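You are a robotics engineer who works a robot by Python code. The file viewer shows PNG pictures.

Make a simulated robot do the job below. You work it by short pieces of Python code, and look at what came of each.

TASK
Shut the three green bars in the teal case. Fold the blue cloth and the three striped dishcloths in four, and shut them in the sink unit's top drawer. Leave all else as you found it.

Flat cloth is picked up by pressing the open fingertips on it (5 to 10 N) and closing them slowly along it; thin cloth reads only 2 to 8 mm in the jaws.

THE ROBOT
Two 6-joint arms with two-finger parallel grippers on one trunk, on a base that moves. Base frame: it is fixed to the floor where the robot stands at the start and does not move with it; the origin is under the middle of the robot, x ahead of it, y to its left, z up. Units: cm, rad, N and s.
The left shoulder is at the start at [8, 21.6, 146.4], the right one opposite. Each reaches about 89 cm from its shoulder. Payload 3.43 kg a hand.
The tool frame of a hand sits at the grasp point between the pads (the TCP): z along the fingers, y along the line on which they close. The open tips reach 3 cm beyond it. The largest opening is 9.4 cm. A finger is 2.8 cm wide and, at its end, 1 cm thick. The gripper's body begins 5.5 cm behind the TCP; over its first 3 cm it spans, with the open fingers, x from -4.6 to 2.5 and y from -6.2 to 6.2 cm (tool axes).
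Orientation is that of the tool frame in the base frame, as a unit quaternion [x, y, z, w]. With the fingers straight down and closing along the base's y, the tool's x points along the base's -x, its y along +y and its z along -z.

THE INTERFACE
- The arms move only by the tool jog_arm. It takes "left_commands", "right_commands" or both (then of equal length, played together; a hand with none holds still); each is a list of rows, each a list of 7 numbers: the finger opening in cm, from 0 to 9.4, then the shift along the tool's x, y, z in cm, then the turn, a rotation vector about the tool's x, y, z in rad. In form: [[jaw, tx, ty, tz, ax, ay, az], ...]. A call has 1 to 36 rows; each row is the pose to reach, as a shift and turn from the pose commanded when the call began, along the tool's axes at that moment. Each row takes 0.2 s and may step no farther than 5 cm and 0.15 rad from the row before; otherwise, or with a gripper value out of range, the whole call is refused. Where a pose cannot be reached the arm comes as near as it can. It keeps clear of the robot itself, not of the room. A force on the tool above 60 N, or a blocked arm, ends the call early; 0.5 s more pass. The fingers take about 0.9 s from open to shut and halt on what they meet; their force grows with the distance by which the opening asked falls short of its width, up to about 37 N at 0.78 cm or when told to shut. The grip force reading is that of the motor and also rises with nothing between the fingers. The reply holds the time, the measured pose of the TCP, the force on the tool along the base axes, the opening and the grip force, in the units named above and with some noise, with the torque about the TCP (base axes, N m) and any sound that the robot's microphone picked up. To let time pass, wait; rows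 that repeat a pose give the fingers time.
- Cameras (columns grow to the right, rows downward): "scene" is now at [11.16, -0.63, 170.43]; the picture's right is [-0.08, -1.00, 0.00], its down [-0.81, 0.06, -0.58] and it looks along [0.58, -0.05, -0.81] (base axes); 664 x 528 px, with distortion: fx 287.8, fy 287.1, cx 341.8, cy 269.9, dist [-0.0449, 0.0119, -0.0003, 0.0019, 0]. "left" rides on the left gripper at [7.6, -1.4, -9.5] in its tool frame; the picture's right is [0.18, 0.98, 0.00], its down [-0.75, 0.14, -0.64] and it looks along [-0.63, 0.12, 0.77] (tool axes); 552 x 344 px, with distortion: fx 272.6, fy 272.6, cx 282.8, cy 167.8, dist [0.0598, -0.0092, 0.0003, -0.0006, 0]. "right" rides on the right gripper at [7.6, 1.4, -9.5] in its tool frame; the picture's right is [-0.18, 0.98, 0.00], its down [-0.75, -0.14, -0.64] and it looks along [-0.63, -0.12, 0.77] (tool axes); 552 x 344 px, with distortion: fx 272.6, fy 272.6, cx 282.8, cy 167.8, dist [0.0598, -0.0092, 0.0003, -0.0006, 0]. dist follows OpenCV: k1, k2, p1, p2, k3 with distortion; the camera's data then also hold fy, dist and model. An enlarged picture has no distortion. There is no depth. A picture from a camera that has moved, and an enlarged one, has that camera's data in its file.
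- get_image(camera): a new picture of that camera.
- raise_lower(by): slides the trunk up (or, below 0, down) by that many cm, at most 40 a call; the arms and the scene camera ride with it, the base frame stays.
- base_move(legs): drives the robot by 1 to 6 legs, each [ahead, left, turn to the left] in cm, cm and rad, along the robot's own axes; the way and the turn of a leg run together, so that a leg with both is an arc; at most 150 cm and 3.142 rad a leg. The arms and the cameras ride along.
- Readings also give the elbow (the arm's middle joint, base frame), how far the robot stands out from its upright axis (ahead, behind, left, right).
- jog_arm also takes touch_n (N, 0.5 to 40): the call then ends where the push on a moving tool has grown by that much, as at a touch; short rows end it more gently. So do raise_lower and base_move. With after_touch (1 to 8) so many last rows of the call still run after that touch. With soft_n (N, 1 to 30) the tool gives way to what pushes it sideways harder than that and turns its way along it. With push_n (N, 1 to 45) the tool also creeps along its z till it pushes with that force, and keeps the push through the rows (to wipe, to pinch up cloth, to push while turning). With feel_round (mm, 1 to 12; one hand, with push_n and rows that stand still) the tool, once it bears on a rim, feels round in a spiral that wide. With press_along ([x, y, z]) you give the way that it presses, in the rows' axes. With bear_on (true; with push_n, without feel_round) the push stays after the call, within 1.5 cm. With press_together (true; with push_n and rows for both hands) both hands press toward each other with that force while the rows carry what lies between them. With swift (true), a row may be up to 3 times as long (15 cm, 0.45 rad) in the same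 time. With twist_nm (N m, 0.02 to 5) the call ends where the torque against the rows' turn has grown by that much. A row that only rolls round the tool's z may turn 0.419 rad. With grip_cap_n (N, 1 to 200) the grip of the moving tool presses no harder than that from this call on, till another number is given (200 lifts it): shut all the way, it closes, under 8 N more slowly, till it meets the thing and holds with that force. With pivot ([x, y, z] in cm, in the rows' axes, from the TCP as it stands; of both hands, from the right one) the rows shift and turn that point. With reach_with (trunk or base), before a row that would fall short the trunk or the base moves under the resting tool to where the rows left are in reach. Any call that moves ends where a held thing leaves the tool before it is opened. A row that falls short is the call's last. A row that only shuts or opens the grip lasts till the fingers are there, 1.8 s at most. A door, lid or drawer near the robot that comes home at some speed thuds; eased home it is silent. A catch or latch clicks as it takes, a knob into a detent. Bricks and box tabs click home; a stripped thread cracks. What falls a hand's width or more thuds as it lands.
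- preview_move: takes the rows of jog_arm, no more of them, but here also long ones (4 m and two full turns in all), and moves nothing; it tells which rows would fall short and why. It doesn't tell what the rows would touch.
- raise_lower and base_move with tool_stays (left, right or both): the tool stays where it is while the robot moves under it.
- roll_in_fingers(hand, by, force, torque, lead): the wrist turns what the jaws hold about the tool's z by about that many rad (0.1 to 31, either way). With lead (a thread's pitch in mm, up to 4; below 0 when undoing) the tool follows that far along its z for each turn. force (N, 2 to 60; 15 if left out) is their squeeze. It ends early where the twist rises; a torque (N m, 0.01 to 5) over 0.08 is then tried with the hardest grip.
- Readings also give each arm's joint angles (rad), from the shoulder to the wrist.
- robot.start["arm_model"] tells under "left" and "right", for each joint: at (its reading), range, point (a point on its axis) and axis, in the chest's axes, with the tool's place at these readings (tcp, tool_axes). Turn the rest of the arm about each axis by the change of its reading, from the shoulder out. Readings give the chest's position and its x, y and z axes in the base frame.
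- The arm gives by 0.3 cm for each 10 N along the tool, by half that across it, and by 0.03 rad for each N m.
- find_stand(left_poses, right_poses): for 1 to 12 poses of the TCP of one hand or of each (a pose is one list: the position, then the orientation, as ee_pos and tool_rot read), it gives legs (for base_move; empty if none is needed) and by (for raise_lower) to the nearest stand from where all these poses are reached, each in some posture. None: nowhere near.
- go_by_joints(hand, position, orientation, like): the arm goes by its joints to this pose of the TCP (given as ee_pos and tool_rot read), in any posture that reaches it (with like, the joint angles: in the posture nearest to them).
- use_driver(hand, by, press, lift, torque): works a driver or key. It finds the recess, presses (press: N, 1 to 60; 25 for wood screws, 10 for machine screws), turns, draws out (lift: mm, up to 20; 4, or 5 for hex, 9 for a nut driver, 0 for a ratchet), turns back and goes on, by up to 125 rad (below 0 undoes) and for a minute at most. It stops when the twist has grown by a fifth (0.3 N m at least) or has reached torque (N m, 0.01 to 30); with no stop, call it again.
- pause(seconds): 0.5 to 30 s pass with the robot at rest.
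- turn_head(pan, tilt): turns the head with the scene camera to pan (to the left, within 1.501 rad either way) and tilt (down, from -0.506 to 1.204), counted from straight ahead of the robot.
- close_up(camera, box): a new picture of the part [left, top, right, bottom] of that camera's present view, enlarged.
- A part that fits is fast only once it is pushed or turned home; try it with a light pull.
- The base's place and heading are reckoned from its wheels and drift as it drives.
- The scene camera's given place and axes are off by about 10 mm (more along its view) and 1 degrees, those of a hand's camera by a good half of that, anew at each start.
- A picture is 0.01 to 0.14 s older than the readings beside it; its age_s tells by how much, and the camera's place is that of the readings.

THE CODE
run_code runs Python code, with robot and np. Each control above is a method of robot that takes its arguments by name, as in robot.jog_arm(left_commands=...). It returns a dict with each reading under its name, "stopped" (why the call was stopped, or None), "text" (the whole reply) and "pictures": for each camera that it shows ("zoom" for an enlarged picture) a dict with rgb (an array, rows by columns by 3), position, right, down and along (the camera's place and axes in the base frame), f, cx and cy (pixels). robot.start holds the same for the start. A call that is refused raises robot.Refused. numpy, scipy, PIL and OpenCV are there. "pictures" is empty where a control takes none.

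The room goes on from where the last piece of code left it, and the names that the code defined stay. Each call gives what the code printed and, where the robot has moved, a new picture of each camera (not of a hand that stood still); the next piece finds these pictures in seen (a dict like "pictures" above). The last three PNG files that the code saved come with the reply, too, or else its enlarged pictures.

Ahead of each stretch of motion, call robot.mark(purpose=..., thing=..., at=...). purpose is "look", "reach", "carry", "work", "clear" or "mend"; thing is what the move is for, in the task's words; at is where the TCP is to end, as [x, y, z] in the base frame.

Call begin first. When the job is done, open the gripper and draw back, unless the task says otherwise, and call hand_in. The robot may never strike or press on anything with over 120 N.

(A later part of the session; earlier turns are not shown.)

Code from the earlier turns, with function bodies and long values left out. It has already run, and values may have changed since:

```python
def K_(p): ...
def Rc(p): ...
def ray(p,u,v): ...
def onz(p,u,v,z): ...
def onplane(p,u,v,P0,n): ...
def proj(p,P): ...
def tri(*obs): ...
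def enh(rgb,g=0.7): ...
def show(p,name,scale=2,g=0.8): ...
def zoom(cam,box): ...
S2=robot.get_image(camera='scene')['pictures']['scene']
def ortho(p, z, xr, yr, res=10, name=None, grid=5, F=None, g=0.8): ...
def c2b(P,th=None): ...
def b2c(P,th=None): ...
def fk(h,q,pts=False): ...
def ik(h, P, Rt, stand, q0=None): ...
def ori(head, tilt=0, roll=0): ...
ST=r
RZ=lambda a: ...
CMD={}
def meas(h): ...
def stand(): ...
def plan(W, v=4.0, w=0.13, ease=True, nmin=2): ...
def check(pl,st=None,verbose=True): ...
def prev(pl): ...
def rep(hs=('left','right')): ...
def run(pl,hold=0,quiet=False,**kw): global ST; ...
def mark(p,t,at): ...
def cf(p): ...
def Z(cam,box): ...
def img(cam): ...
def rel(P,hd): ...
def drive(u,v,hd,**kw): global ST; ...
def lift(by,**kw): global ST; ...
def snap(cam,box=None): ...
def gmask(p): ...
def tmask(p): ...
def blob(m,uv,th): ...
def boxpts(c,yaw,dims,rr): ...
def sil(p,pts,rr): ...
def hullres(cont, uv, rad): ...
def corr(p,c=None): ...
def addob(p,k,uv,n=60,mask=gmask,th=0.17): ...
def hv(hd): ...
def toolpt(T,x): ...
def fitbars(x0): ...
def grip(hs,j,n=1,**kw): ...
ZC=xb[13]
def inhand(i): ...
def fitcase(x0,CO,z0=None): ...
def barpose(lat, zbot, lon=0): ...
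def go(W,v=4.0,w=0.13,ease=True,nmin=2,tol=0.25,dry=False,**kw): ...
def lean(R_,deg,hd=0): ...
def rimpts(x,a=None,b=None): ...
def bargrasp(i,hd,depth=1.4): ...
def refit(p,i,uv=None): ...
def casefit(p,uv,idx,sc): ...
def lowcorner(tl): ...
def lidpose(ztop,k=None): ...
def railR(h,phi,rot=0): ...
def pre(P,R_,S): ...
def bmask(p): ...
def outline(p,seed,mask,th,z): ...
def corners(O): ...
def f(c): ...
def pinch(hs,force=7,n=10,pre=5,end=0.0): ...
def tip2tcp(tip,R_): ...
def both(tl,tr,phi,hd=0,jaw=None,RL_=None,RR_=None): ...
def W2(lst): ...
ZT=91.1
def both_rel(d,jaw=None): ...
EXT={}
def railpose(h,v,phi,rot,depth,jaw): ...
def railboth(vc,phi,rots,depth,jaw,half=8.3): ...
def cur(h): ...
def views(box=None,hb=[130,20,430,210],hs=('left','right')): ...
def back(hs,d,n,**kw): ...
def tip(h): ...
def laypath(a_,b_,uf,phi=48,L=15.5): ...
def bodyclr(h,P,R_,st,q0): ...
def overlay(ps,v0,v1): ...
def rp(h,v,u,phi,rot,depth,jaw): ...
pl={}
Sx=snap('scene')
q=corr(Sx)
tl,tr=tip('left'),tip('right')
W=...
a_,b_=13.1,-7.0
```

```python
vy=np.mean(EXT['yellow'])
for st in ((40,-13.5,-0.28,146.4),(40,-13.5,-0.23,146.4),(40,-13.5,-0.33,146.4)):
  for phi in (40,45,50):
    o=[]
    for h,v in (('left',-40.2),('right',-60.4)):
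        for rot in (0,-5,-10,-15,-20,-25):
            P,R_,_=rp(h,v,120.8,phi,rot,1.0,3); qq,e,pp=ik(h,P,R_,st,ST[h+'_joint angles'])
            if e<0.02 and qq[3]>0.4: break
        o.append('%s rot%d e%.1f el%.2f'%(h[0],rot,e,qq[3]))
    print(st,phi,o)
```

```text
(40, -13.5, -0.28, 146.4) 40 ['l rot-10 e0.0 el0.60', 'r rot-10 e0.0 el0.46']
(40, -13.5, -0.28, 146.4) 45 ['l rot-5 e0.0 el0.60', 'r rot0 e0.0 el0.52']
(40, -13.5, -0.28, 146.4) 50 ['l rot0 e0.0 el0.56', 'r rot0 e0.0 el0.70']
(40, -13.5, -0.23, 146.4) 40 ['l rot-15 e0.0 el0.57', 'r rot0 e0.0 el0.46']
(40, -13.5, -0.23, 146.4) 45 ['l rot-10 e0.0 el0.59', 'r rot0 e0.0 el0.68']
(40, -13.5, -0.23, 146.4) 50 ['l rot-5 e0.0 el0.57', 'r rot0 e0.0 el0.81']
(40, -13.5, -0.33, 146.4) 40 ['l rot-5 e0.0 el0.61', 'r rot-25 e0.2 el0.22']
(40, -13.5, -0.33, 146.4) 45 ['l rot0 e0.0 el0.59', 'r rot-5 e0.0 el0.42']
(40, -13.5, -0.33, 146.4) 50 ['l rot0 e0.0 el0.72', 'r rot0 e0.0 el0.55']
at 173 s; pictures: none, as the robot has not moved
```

```python
SY=(40,-13.3,-0.27); PH=44; ROL=-7
tl_=rp('left',-40.5,120.8,PH,ROL,-4.8,4); tr_=rp('right',-60.6,120.8,PH,0,-4.8,4)
pL=pre(tl_[0],tl_[1],SY); pR=pre(tr_[0],tr_[1],SY); print(pL[0],pR[0])
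mid=both([85,5,116],[87,-15,116],50,hd=7,jaw=3.5)
W=W2([mid,((pL[0],pL[1],4.0),(pR[0],pR[1],4.0))])
mark('reach','yellow striped dishcloth',rp('right',-60.6,120.8,PH,0,0.8,4)[0])
go(W,v=4.2,quiet=True)
drive(*SY)
HL,HR,sa=views([290,110,450,250],None)
overlay([HL,HR],-66,-34)
```

```text
[104.756  -7.769 134.669] [110.243 -28.092 134.711]
left P [114.828 -39.745 134.65 ] z [ 0.69  -0.126 -0.713] F [-0.279 -1.171 -0.2  ] open 3.86 grip 0.1 q [-0.452  1.178  0.     0.937 -0.379 -1.429 -0.977]
right P [114.122 -61.072 134.88 ] z [ 0.697 -0.007 -0.717] F [-2.656  6.473  0.8  ] open 3.98 grip 0.0 q [ 0.124  1.173  0.     0.956  0.274 -1.405 -1.902]
stand [ 39.419 -13.028  -0.278 146.4  ] stopped: None t 179.7 []
at 180 s; pictures: scene, right, left, a.png, left.png, right.png
```

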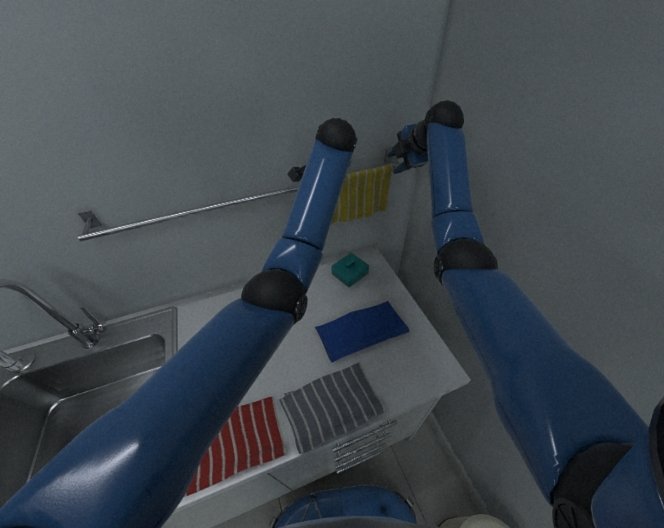

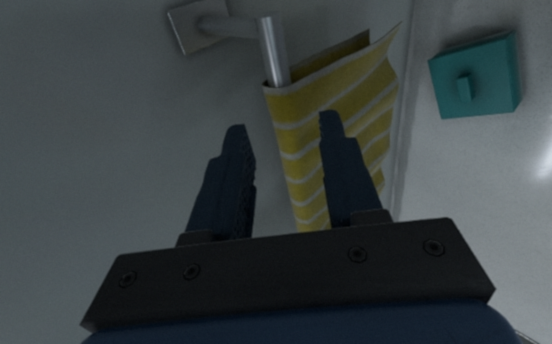

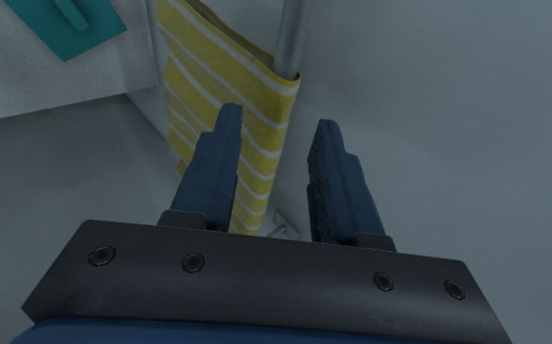

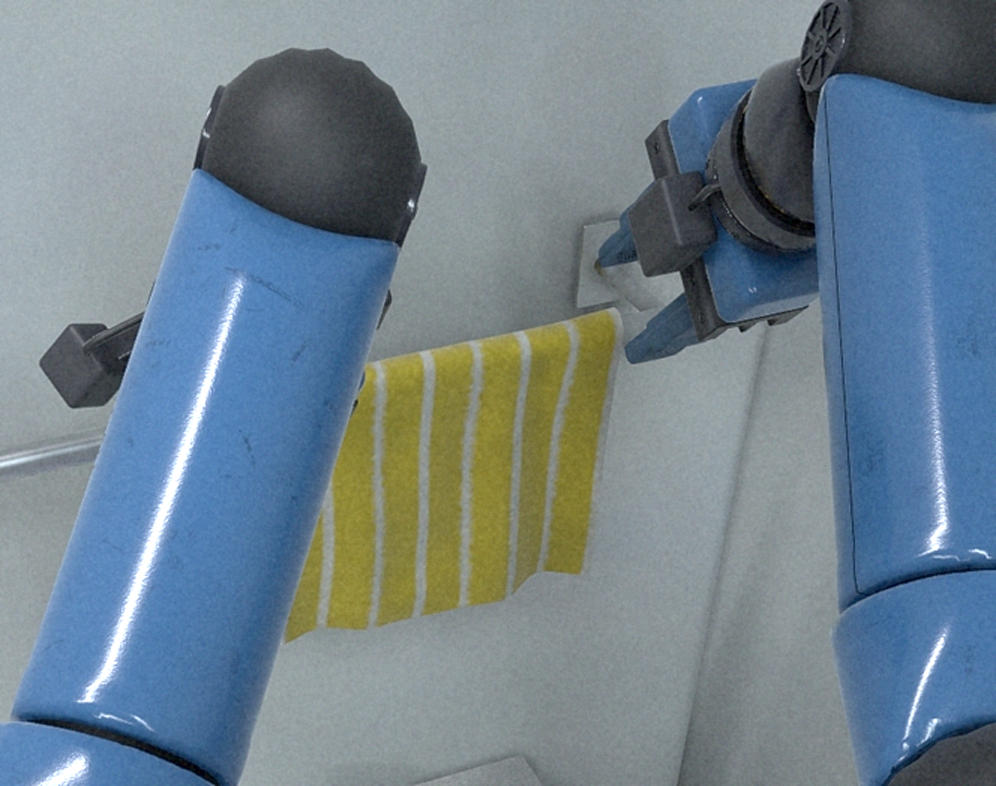

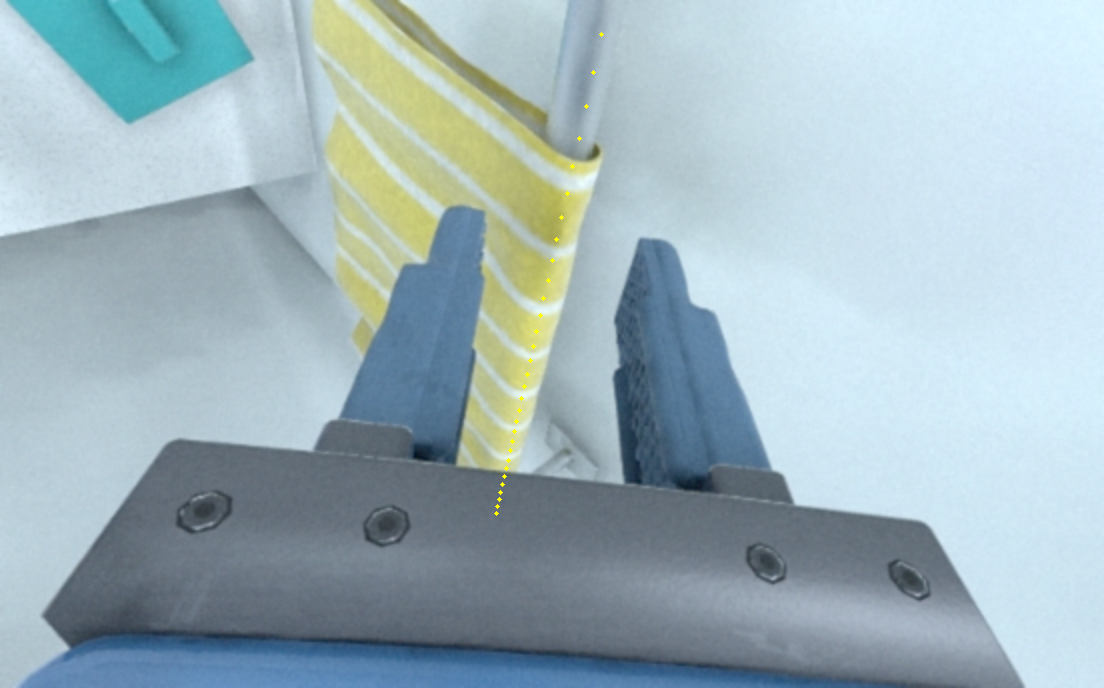

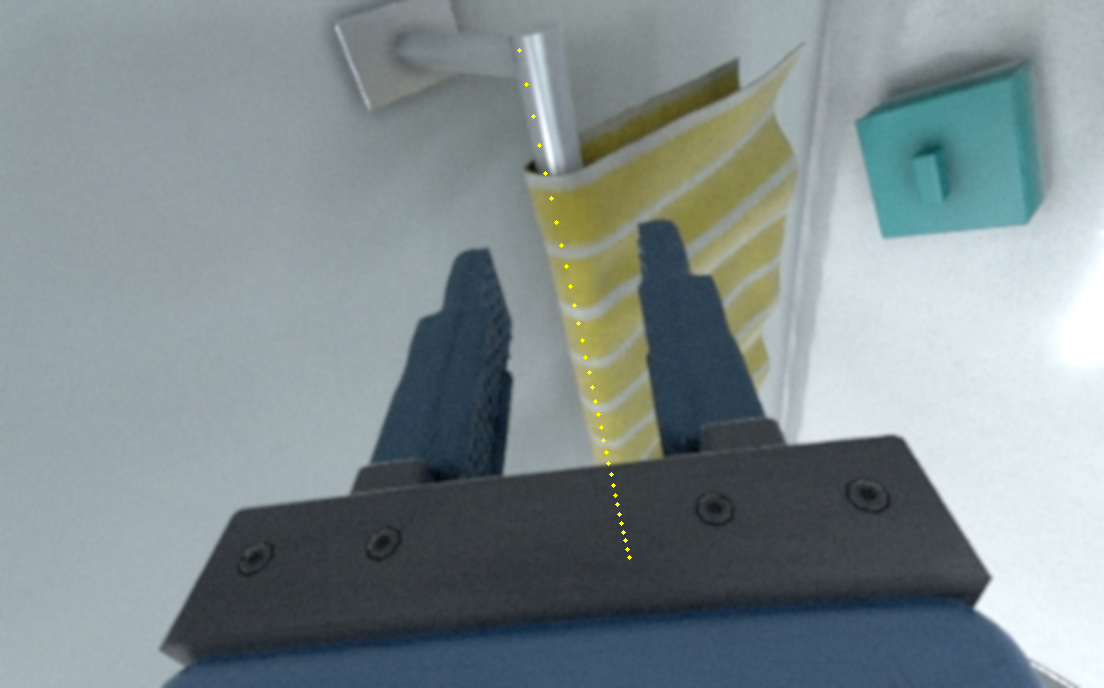

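```python
eLft=onz(corr(HL),574/2,140/2,129.1); eRgt=onz(corr(HR),556/2,162/2,129.1); print(eLft,eRgt,EXT['yellow'])
vL_=eLft[1]-2.1; vR_=eRgt[1]+2.1; uL,uR=eLft[0]-0.15,eRgt[0]-0.05
W={'left':[rp('left',vL_,uL,PH,ROL,-1.5,3.8),rp('left',vL_,uL,PH,ROL,1.0,3.4)],'right':[rp('right',vR_,uR,PH,0,-1.5,3.8),rp('right',vR_,uR,PH,0,1.0,3.4)]}
go(W,v=1.4)
mark('work','yellow striped dishcloth',rp('right',vR_,uR,PH,0,-2,0)[0])
grip(['left','right'],1.0,grip_cap_n=5)
_=views([290,110,450,250])
```

```text
[120.521 -39.008 129.1  ] [120.074 -62.522 129.1  ] [np.float64(-38.242416159295516), np.float64(-62.51973080794549)]
left P [119.09  -41.051 130.42 ] z [ 0.689 -0.125 -0.714] F [0.737 0.191 1.1  ] open 3.56 grip 0.1 q [-0.424  1.335  0.     0.464 -0.398 -1.127 -0.878]
right P [118.708 -60.576 130.47 ] z [ 0.694  0.001 -0.72 ] F [-2.826  3.363  1.1  ] open 3.47 grip 0.0 q [ 0.091  1.323  0.     0.496  0.286 -1.103 -1.969]
stand [ 39.53  -13.227  -0.278 146.39 ] stopped: None t 181.2 []
left P [118.968 -41.053 130.49 ] z [ 0.688 -0.121 -0.715] F [2.394 0.445 1.1  ] open 1.89 grip 7.7 q [-0.424  1.333  0.     0.466 -0.4   -1.133 -0.876]
right P [118.657 -60.649 130.43 ] z [ 0.69   0.001 -0.724] F [-4.885  2.463  2.4  ] open 1.91 grip 4.8 q [ 0.091  1.332  0.     0.475  0.286 -1.094 -1.97 ]
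stand [ 39.466 -13.248  -0.278 146.4  ] stopped: None t 184.1 []
at 184 s; pictures: scene, right, left, left.png, right.png, a.png
```

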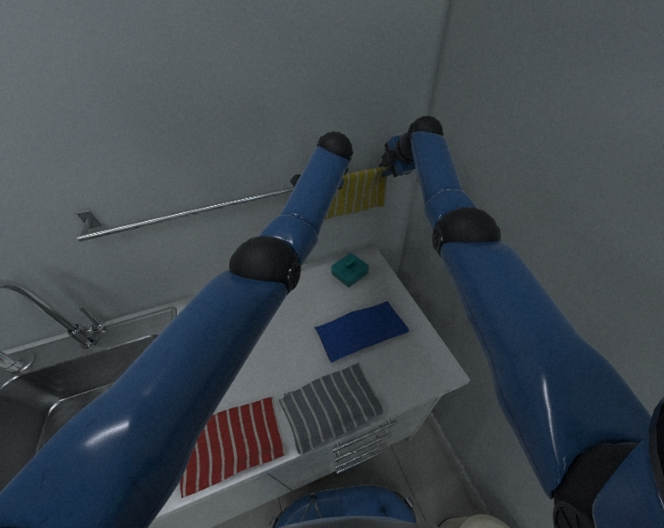

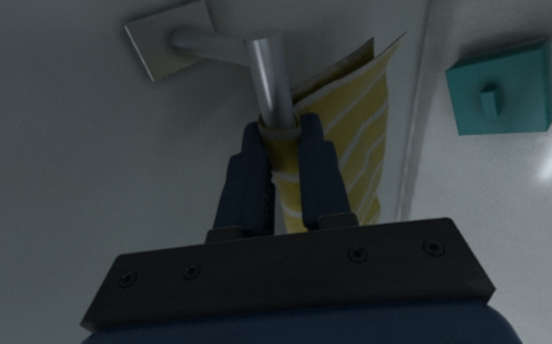

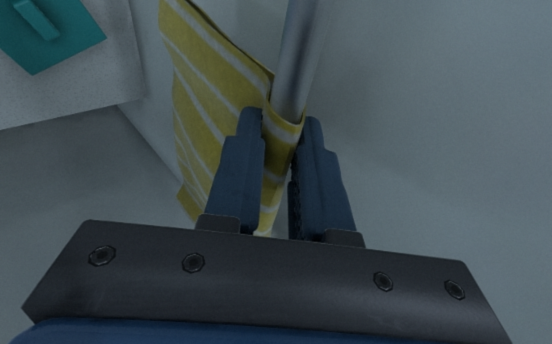

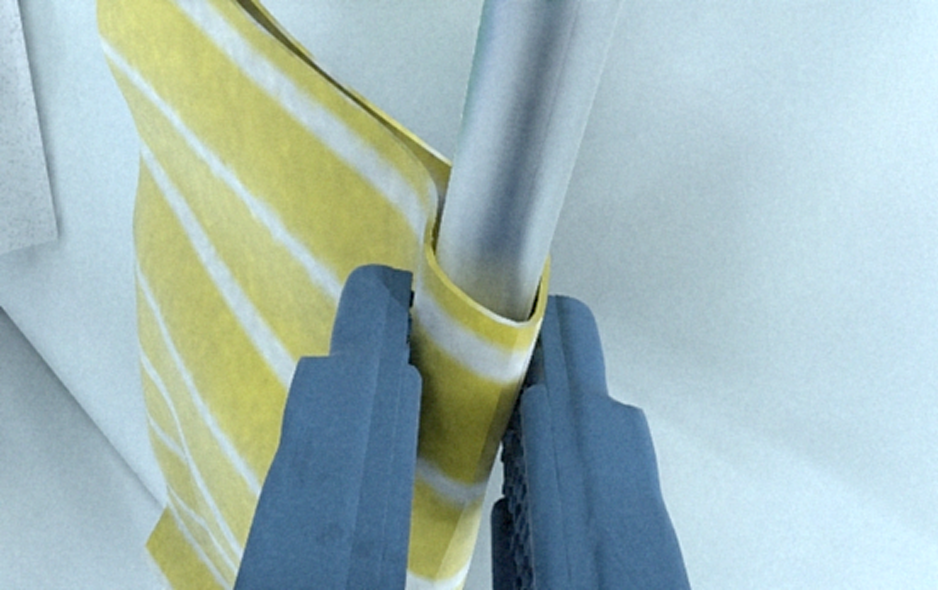

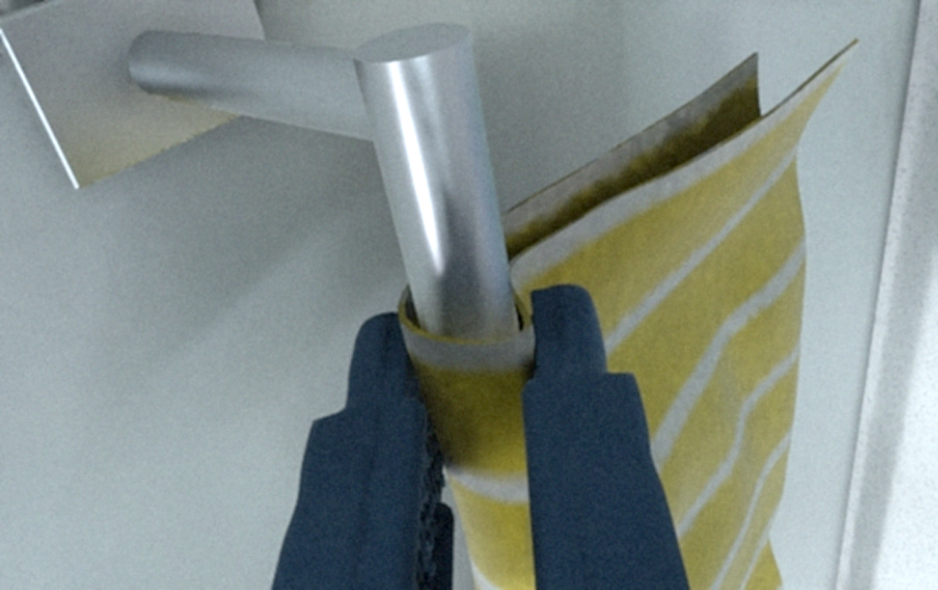

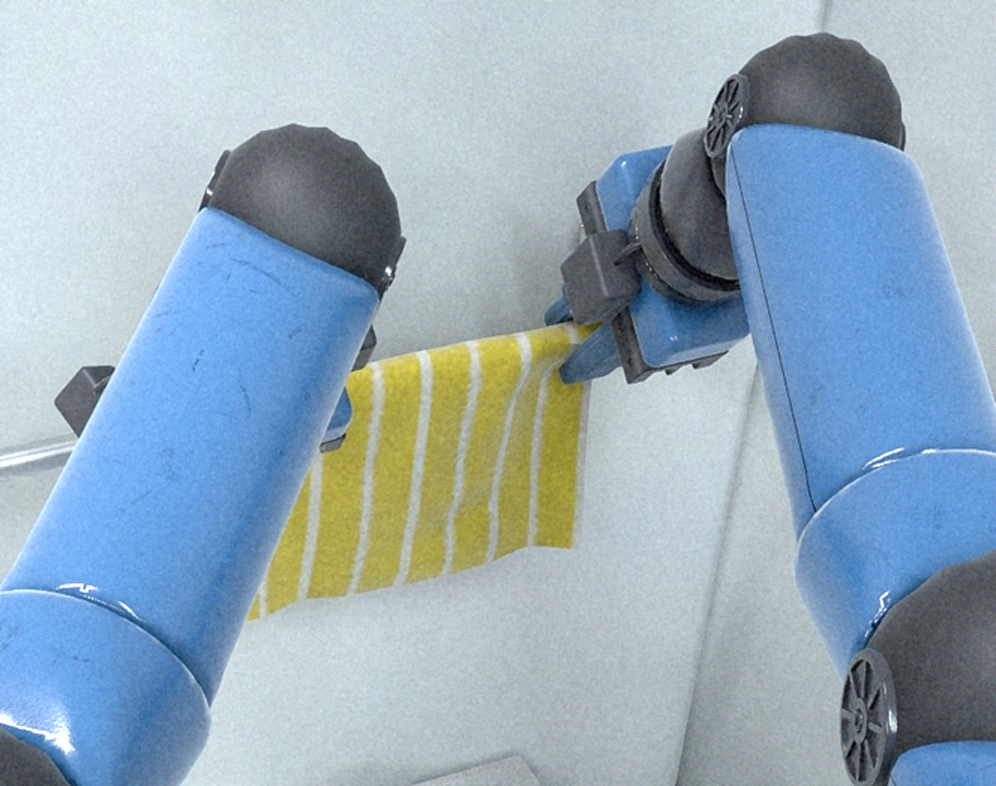

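```python
back(['left','right'],1.6,6)
_=views([290,110,450,250])
```

```text
left P [117.873 -40.806 132.3  ] z [ 0.701 -0.125 -0.702] F [3.725 0.546 7.9  ] open 0.39 grip 11.6 q [-0.435  1.265  0.     0.661 -0.394 -1.237 -0.913]
right P [117.527 -60.629 132.16 ] z [ 0.702  0.    -0.712] F [-4.453  3.308  3.6  ] open 0.94 grip 1.6 q [ 0.098  1.262  0.     0.672  0.281 -1.206 -1.948]
stand [ 39.383 -13.194  -0.278 146.41 ] stopped: stopped in row 6 (left hand): the held thing left the tool; the commanded pose is now the measured one t 187.8 []
at 189 s; pictures: scene, right, left, left.png, right.png, a.png
```

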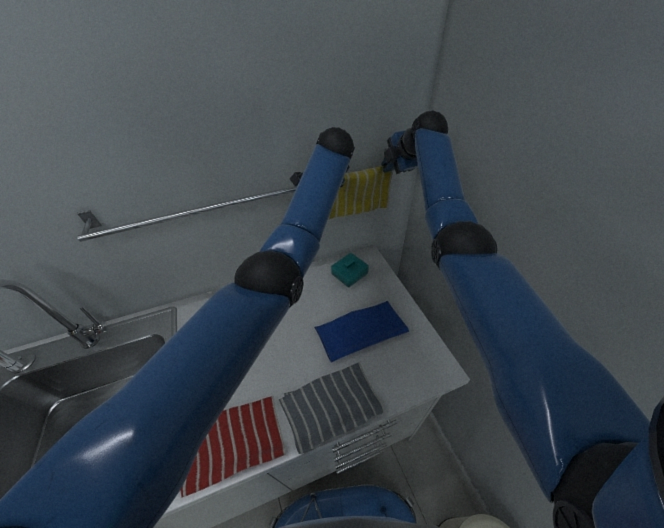

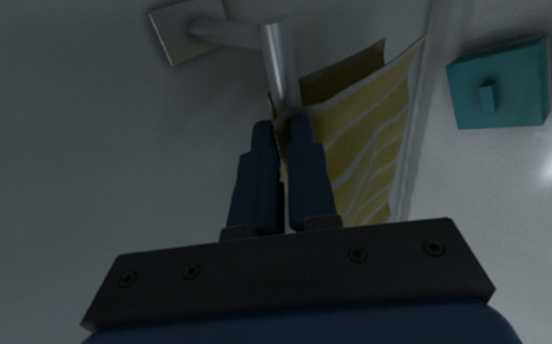

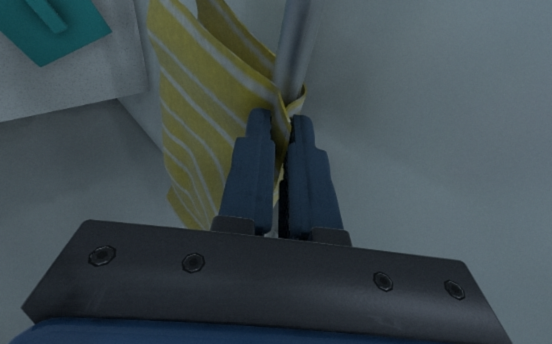

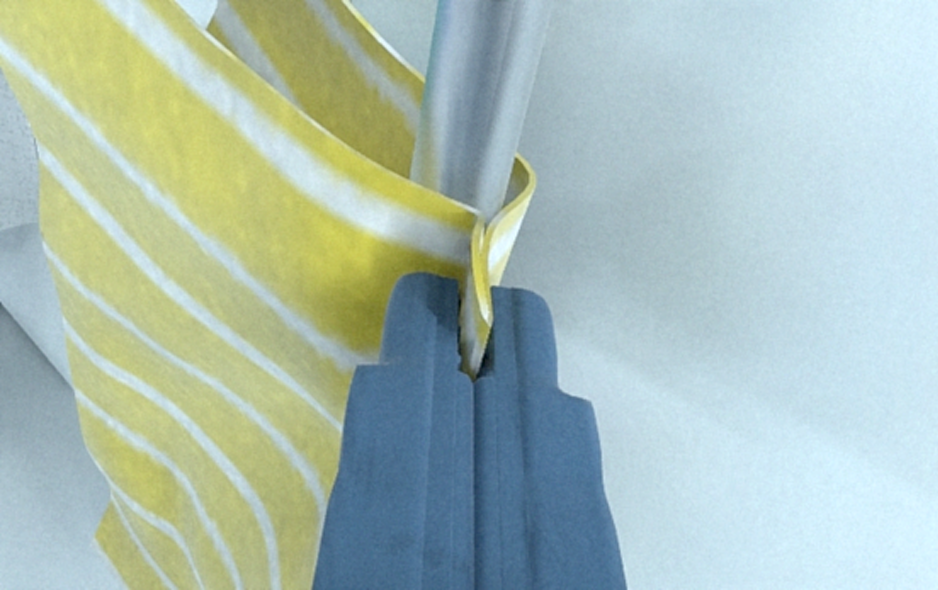

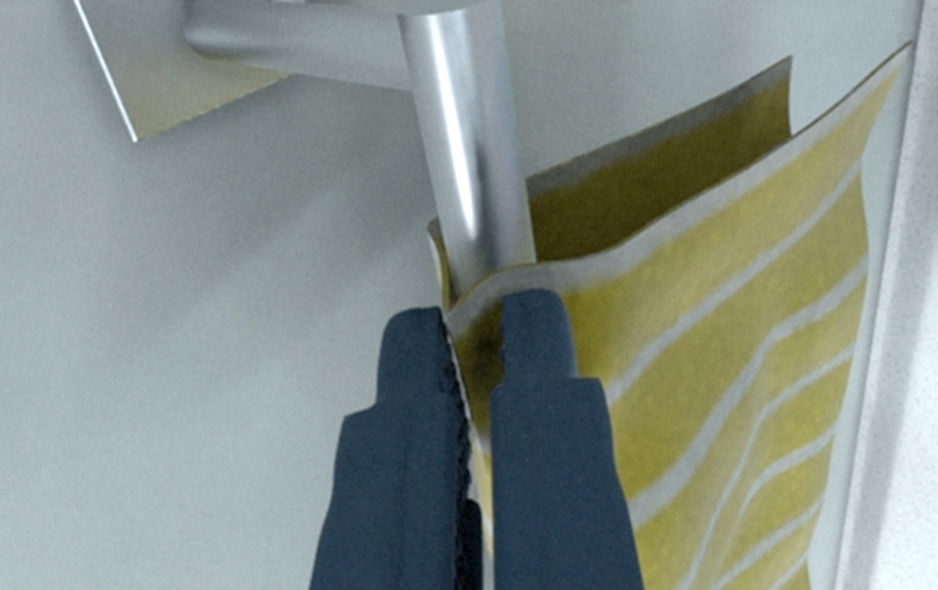

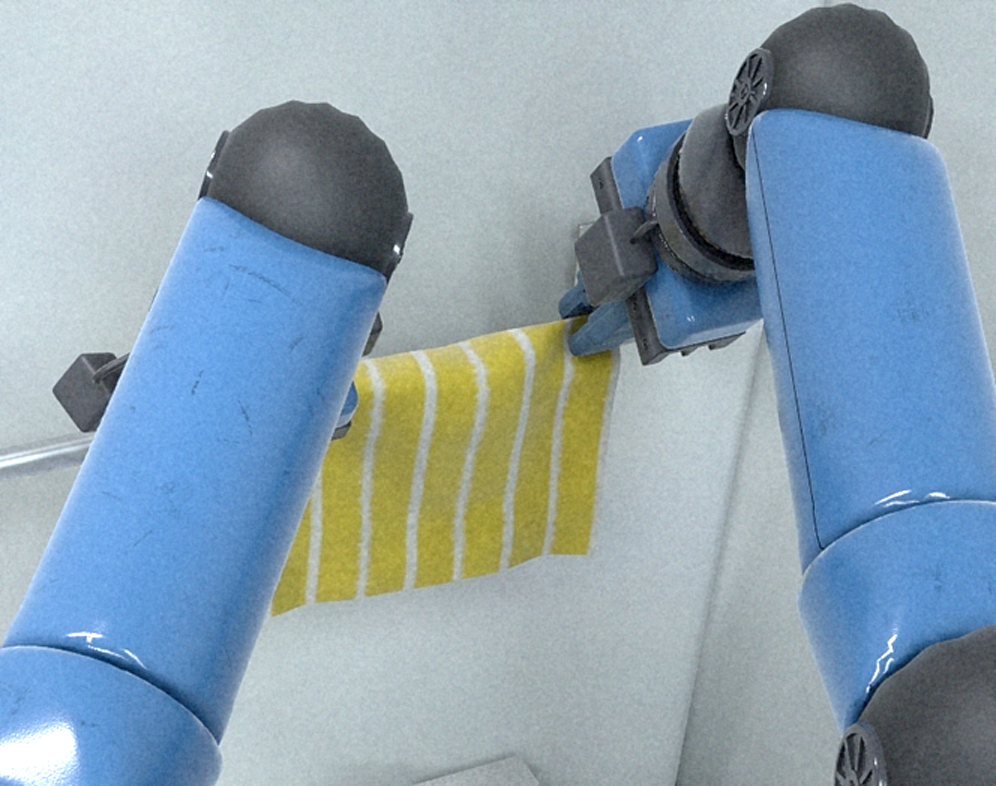

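```python
CMD.clear()
grip(['left','right'],0,n=2,grip_cap_n=8); CMD.clear()
back(['left','right'],2.0,4); CMD.clear()
_=views([290,110,450,250])
```

```text
left P [117.795 -40.784 132.25 ] z [ 0.696 -0.128 -0.707] F [ 1.229 -3.222  7.9  ] open 0.46 grip 8.6 q [-0.431  1.265  0.     0.663 -0.386 -1.239 -0.918]
right P [117.482 -60.663 132.13 ] z [ 0.701  0.004 -0.713] F [-4.69   3.748  2.9  ] open 0.28 grip 8.9 q [ 0.099  1.265  0.     0.661  0.284 -1.203 -1.948]
stand [ 39.323 -13.195  -0.278 146.39 ] stopped: None t 193.6 []
left P [116.544 -40.634 133.09 ] z [ 0.688 -0.125 -0.715] F [ 0.247 -2.364  0.9  ] open 0.3 grip 6.2 q [-0.443  1.223  0.     0.791 -0.379 -1.333 -0.942]
right P [116.32  -60.719 133.28 ] z [ 0.698  0.006 -0.716] F [-3.967  3.841  1.5  ] open 0.28 grip 8.6 q [ 0.108  1.22   0.     0.805  0.281 -1.3   -1.927]
stand [ 39.564 -13.272  -0.278 146.39 ] stopped: None t 195.0 []
at 196 s; pictures: scene, right, left, left.png, right.png, a.png
```

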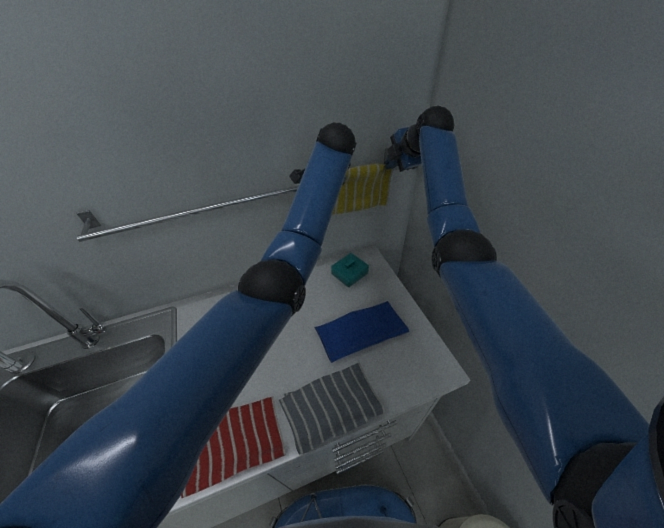

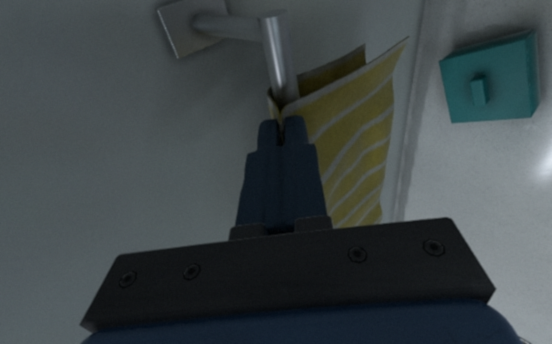

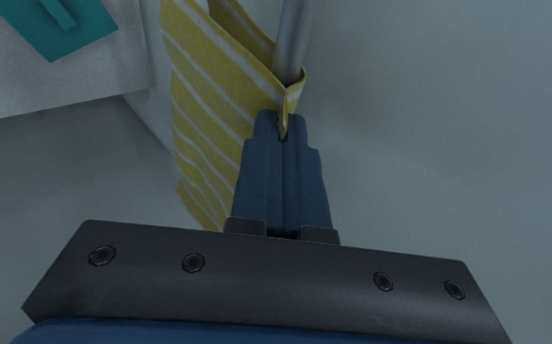

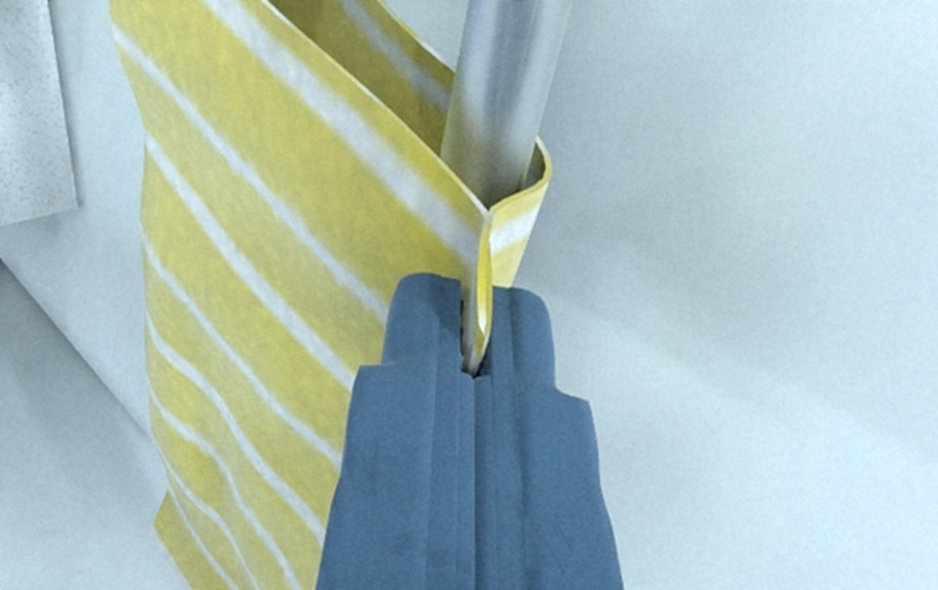

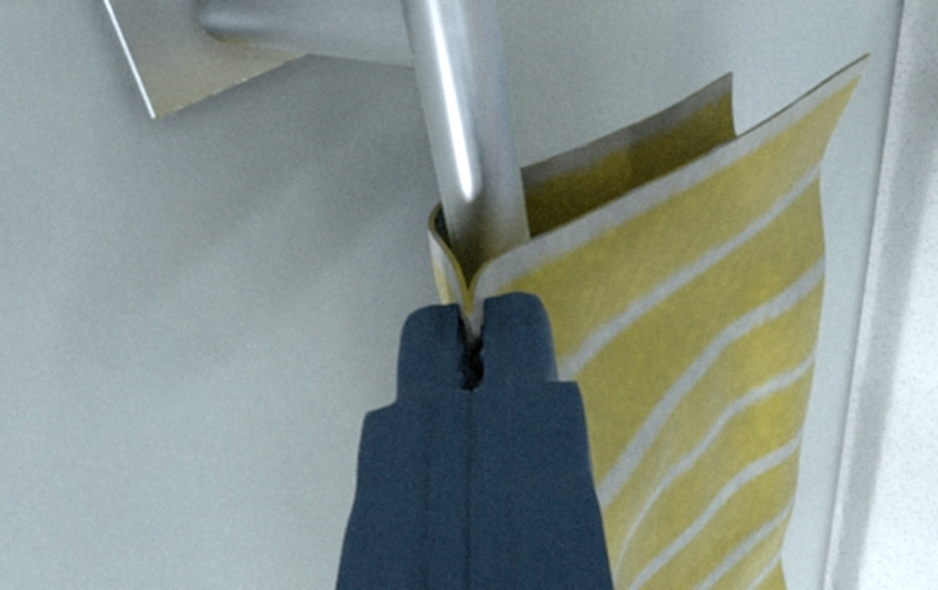

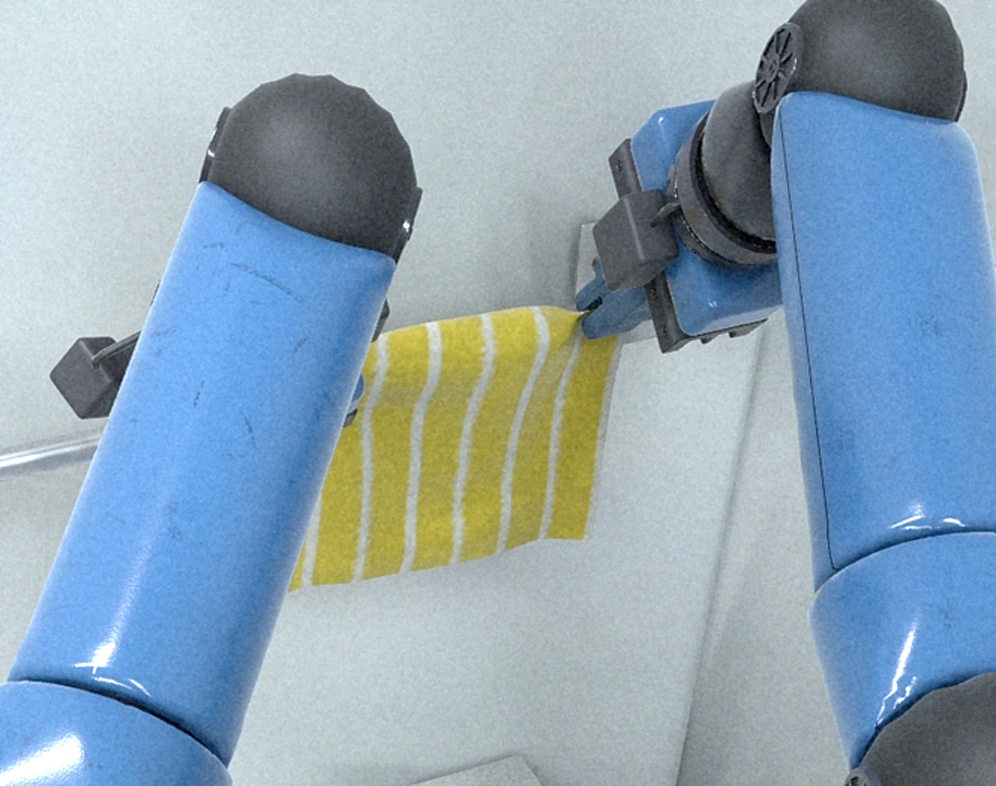

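```python
for st in ((21,-7.5,-0.3,146.4),(21,-7.5,-0.2,146.4),(19,-7.5,-0.3,146.4)):
    o=[]
    for u,z,ph in((66.5,ZT+2.2,48),(86,ZT+16,42)):
      for h,(P,R_,_) in zip(('left','right'),both([u,-39.7,z],[u,-59.6,z],ph)):
        c=bodyclr(h,P,R_,st,ST[h+'_joint angles']); o.append('%s d%.1f e%.1f el%.2f'%(h[0],c[0],c[2],c[3][3]))
    print(st,o)
zs=cf(S2); zs['cam']='scene'; qs=corr(zs)
print('pedal',[onz(qs,u,v,4) for u,v in((413.5,459),(420,477))],'counter corner then',onz(qs,459,283,ZC),'now',onz(corr(snap('scene')),470,380,ZC))
mark('carry','yellow striped dishcloth',[67.8,-59.6,94.5])
tl,tr=tip('left'),tip('right'); a_,b_=tl[1]+0.15,tr[1]-0.15; print(a_,b_)
W=W2([both([116,a_,135.5],[116,b_,135.5],46),both([111,a_,138.5],[111,b_,138.5],50),both([106,a_-1.5,132],[106,b_-1.5,132],50),both([104.5,a_-3.5,114],[104.5,b_-3.5,114],43)])
go(W,v=2.6,w=0.1)
```

```text
(21, -7.5, -0.3, 146.4) ['l d19.9 e0.0 el0.91', 'r d29.3 e0.0 el1.52', 'l d31.5 e0.0 el0.82', 'r d42.1 e0.0 el1.20']
(21, -7.5, -0.2, 146.4) ['l d19.3 e0.0 el0.77', 'r d28.6 e0.0 el1.57', 'l d31.5 e0.0 el0.57', 'r d42.0 e0.0 el1.30']
(19, -7.5, -0.3, 146.4) ['l d20.9 e0.0 el0.87', 'r d30.4 e0.0 el1.47', 'l d33.0 e0.0 el0.70', 'r d43.3 e0.0 el1.10']
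pedal [array([ 27.539, -42.853,   4.   ]), array([ 19.737, -42.704,   4.   ])] counter corner then [ 65.634 -61.535  90.816] now [ 65.977 -62.509  90.816]
-40.857740818931894 -60.85085787191666
left P [102.447 -44.335 116.13 ] z [ 0.685 -0.003 -0.728] F [-0.217 -2.091  0.5  ] open 0.3 grip 6.2 q [-0.674  0.84   0.     1.04  -0.6   -1.41  -0.668]
right P [102.421 -64.379 116.19 ] z [ 0.683 -0.008 -0.731] F [-2.654  5.158  3.4  ] open 0.28 grip 8.9 q [ 0.258  0.651  0.     1.398  0.356 -1.381 -2.049]
stand [ 39.537 -13.248  -0.278 146.4  ] stopped: None t 200.7 []
at 201 s; pictures: scene, right, left
```

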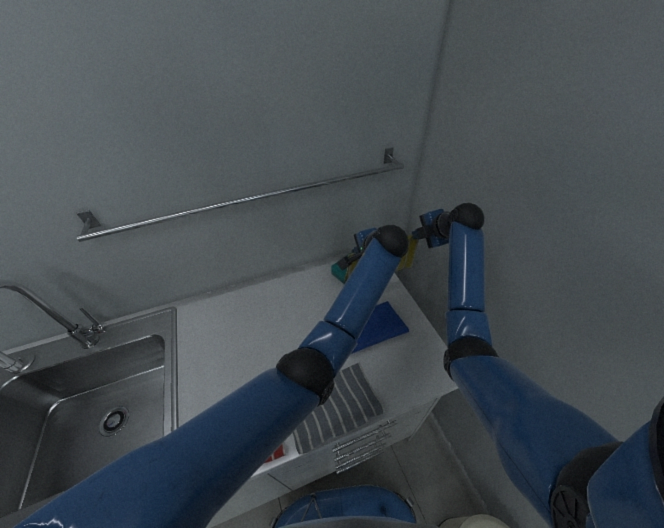

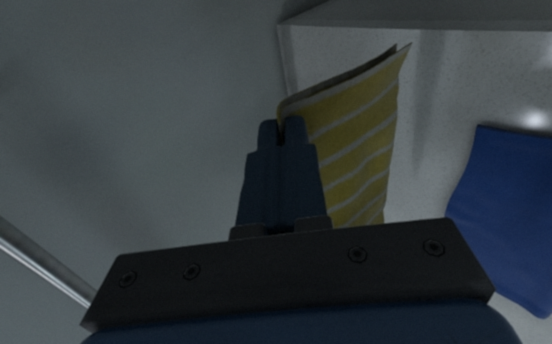

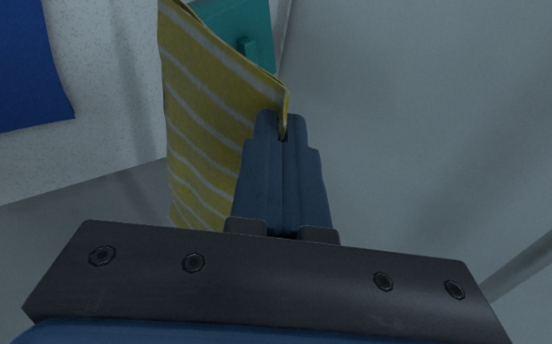

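```python
drive(21,-7.6,-0.28)
q=corr(snap('scene'))
a_,b_=-39.6,-59.6
mark('work','yellow striped dishcloth',[67.8,b_,94.5])
go(laypath(a_,b_,69.6,48),v=1.6,w=0.1,quiet=True)
mark('clear','yellow striped dishcloth',[64,b_,99])
go(W2([both_rel([0,0,0.4],2.4)]),nmin=3,ease=False,quiet=True,grip_cap_n=200)
go(W2([both_rel([-2.6,0,0.8],2.6),both_rel([-3.2,0,4.5],3)]),v=1.8)
vs=views([320,260,480,400],[100,0,460,230])
```

```text
left P [ 83.139 -39.    116.35 ] z [ 0.687 -0.009 -0.727] F [-0.866 -0.374  1.6  ] open 0.3 grip 6.5 q [-0.675  0.84   0.     1.042 -0.6   -1.412 -0.668]
right P [ 82.974 -59.033 116.41 ] z [ 0.686 -0.014 -0.728] F [-2.267  5.706  0.7  ] open 0.28 grip 9.4 q [ 0.258  0.653  0.     1.4    0.356 -1.381 -2.049]
stand [ 20.405  -7.424  -0.286 146.4  ] stopped: None t 203.8 []
Traceback (most recent call last):
  File "code78", line 8, in <module>
    go(W2([both_rel([-2.6,0,0.8],2.6),both_rel([-3.2,0,4.5],3)]),v=1.8)
    ~~^^^^^^^^^^^^^^^^^^^^^^^^^^^^^^^^^^^^^^^^^^^^^^^^^^^^^^^^^^^^^^^^^
  File "code23", line 13, in go
    if 'every row is in reach' not in t: raise RuntimeError(t)
                                         ^^^^^^^^^^^^^^^^^^^^^
RuntimeError: left hand would fall short: row 3, 4, 5 (row 3: the arm would meet the robot's body; short by 0.5 cm and 0.0 rad; no clear posture reaches the last pose from here; it does with the base -7.1 cm ahead and -7.1 to the left; it does with the tool turned by [-0.035, 0.262, 0.0] rad about the base axes; with reach_with the robot looks for a place from which the rows are in reach)
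at 210 s; pictures: scene, right, left
```

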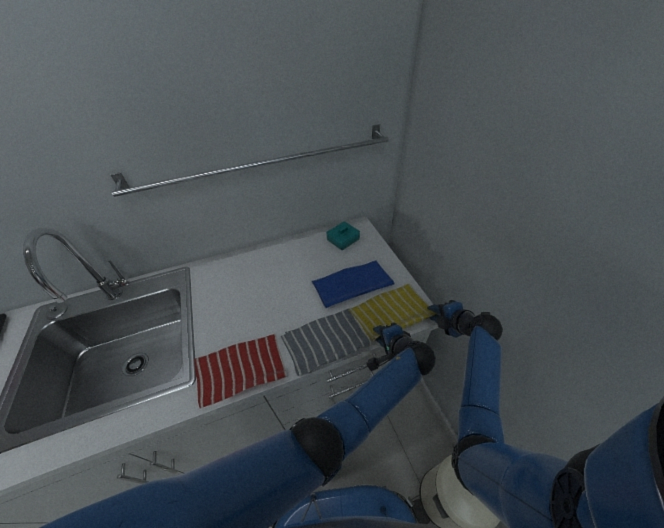

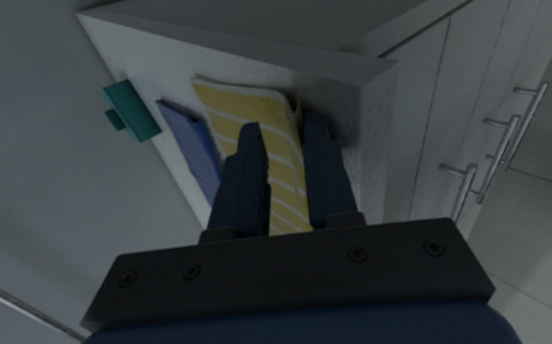

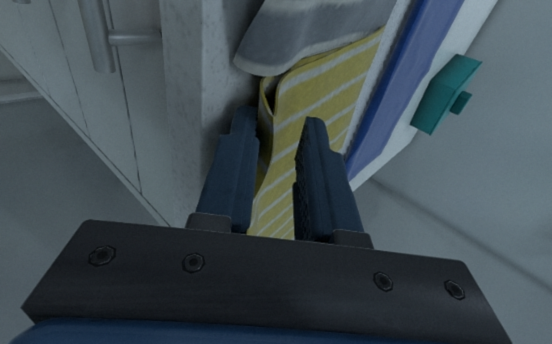

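```python
tl,tr=tip('left'),tip('right'); print(tl,tr)
W=W2([both(tl+[-1.8,0,0.5],tr+[-1.8,0,0.5],42,jaw=2.6),both(tl+[-2.8,0,5],tr+[-2.8,0,5],30,jaw=3)])
go(W,v=1.8)
vs=views([320,260,480,400],[100,0,460,230])
```

```text
[ 69.818 -39.638  92.894] [ 69.747 -59.572  92.812]
left P [ 65.49  -39.653 100.51 ] z [ 0.503 -0.003 -0.864] F [ 0.656 -1.01   0.2  ] open 2.9 grip 0.0 q [-0.895  0.569  0.     1.129 -0.485 -1.489 -0.403]
right P [ 65.275 -59.617 100.43 ] z [ 0.508 -0.    -0.862] F [-1.936  3.228  1.7  ] open 2.97 grip 0.2 q [ 0.445  0.243  0.     1.632  0.347 -1.468 -2.26 ]
stand [ 20.697  -7.499  -0.285 146.39 ] stopped: None t 212.0 []
at 212 s; pictures: scene, right, left, left.png, right.png, a.png
```

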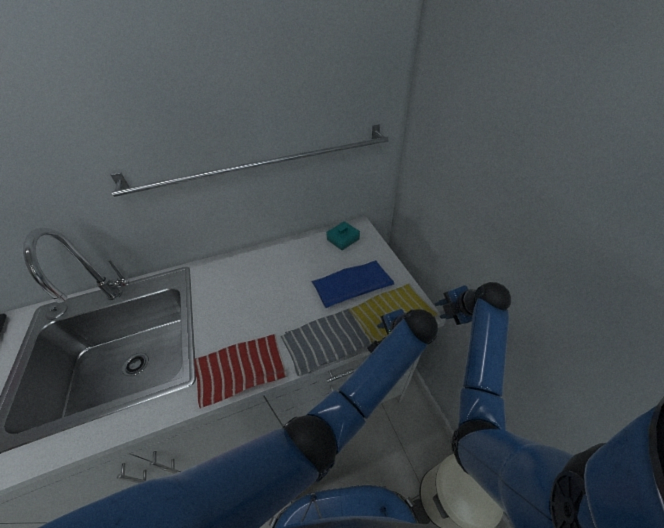

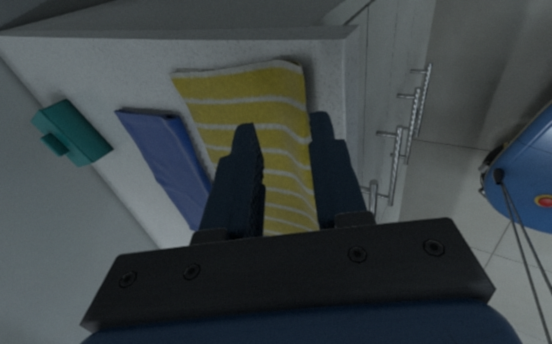

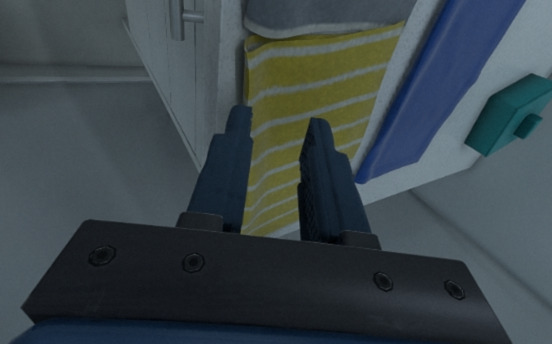

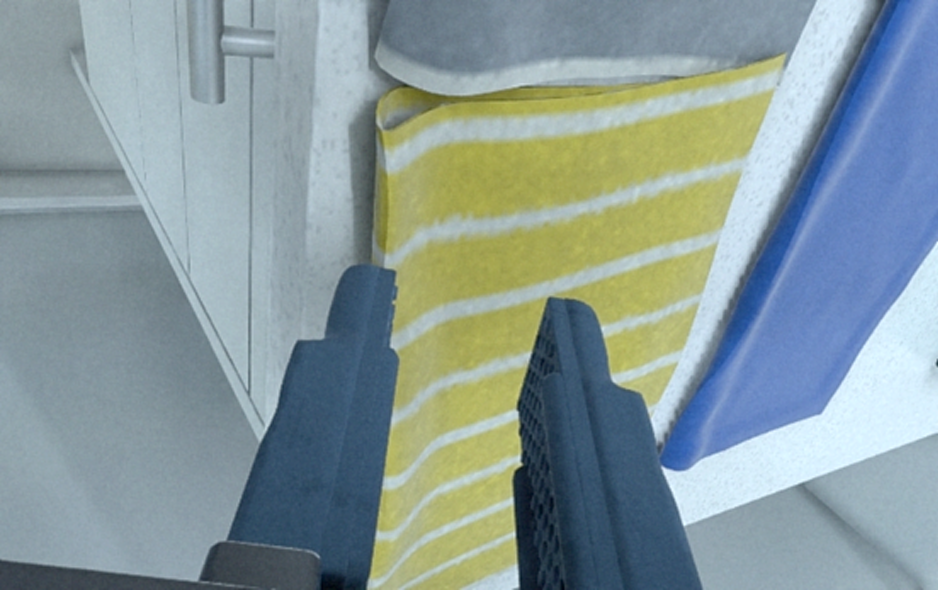

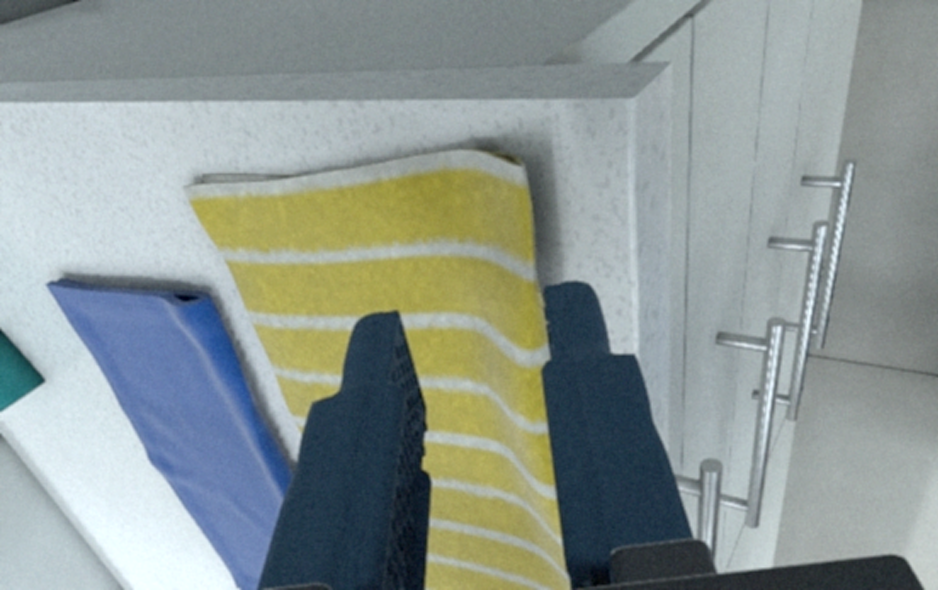

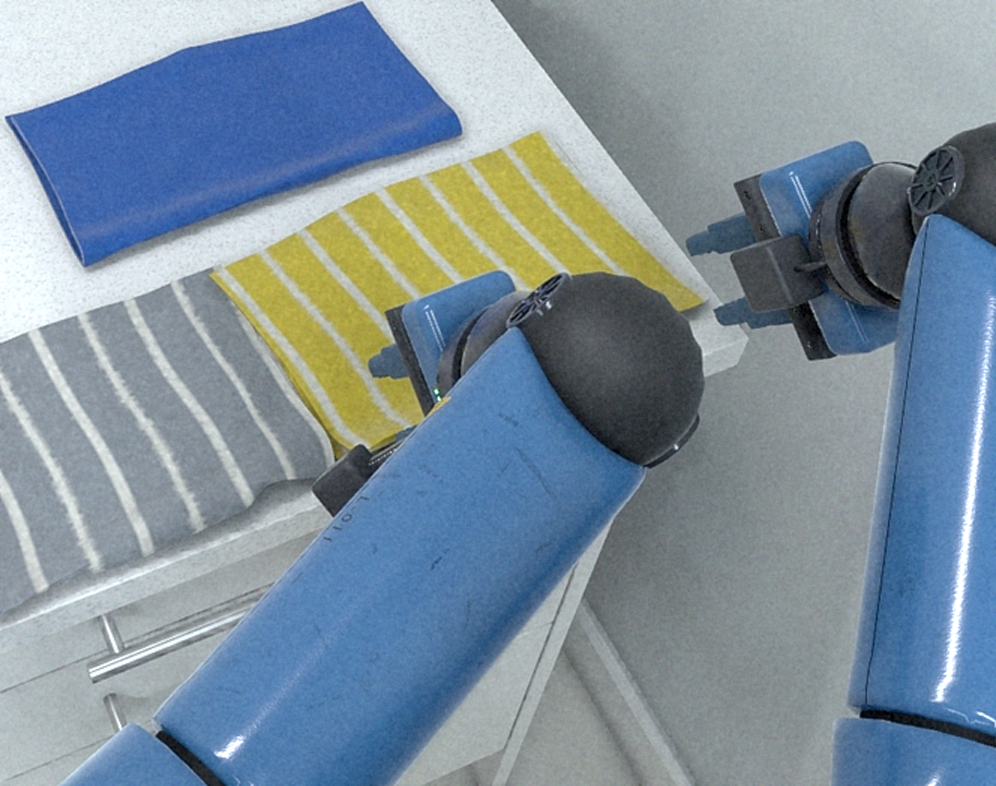

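```python
rc=snap('right',[330,40,552,344]); show(rc,'a',2)
sc_=snap('scene',[260,340,460,528]); show(sc_,'b',2)
lc_=snap('left',[100,0,300,130]); show(lc_,'c',1.5)
```

```text
at 212 s; pictures: a.png, b.png, c.png
```

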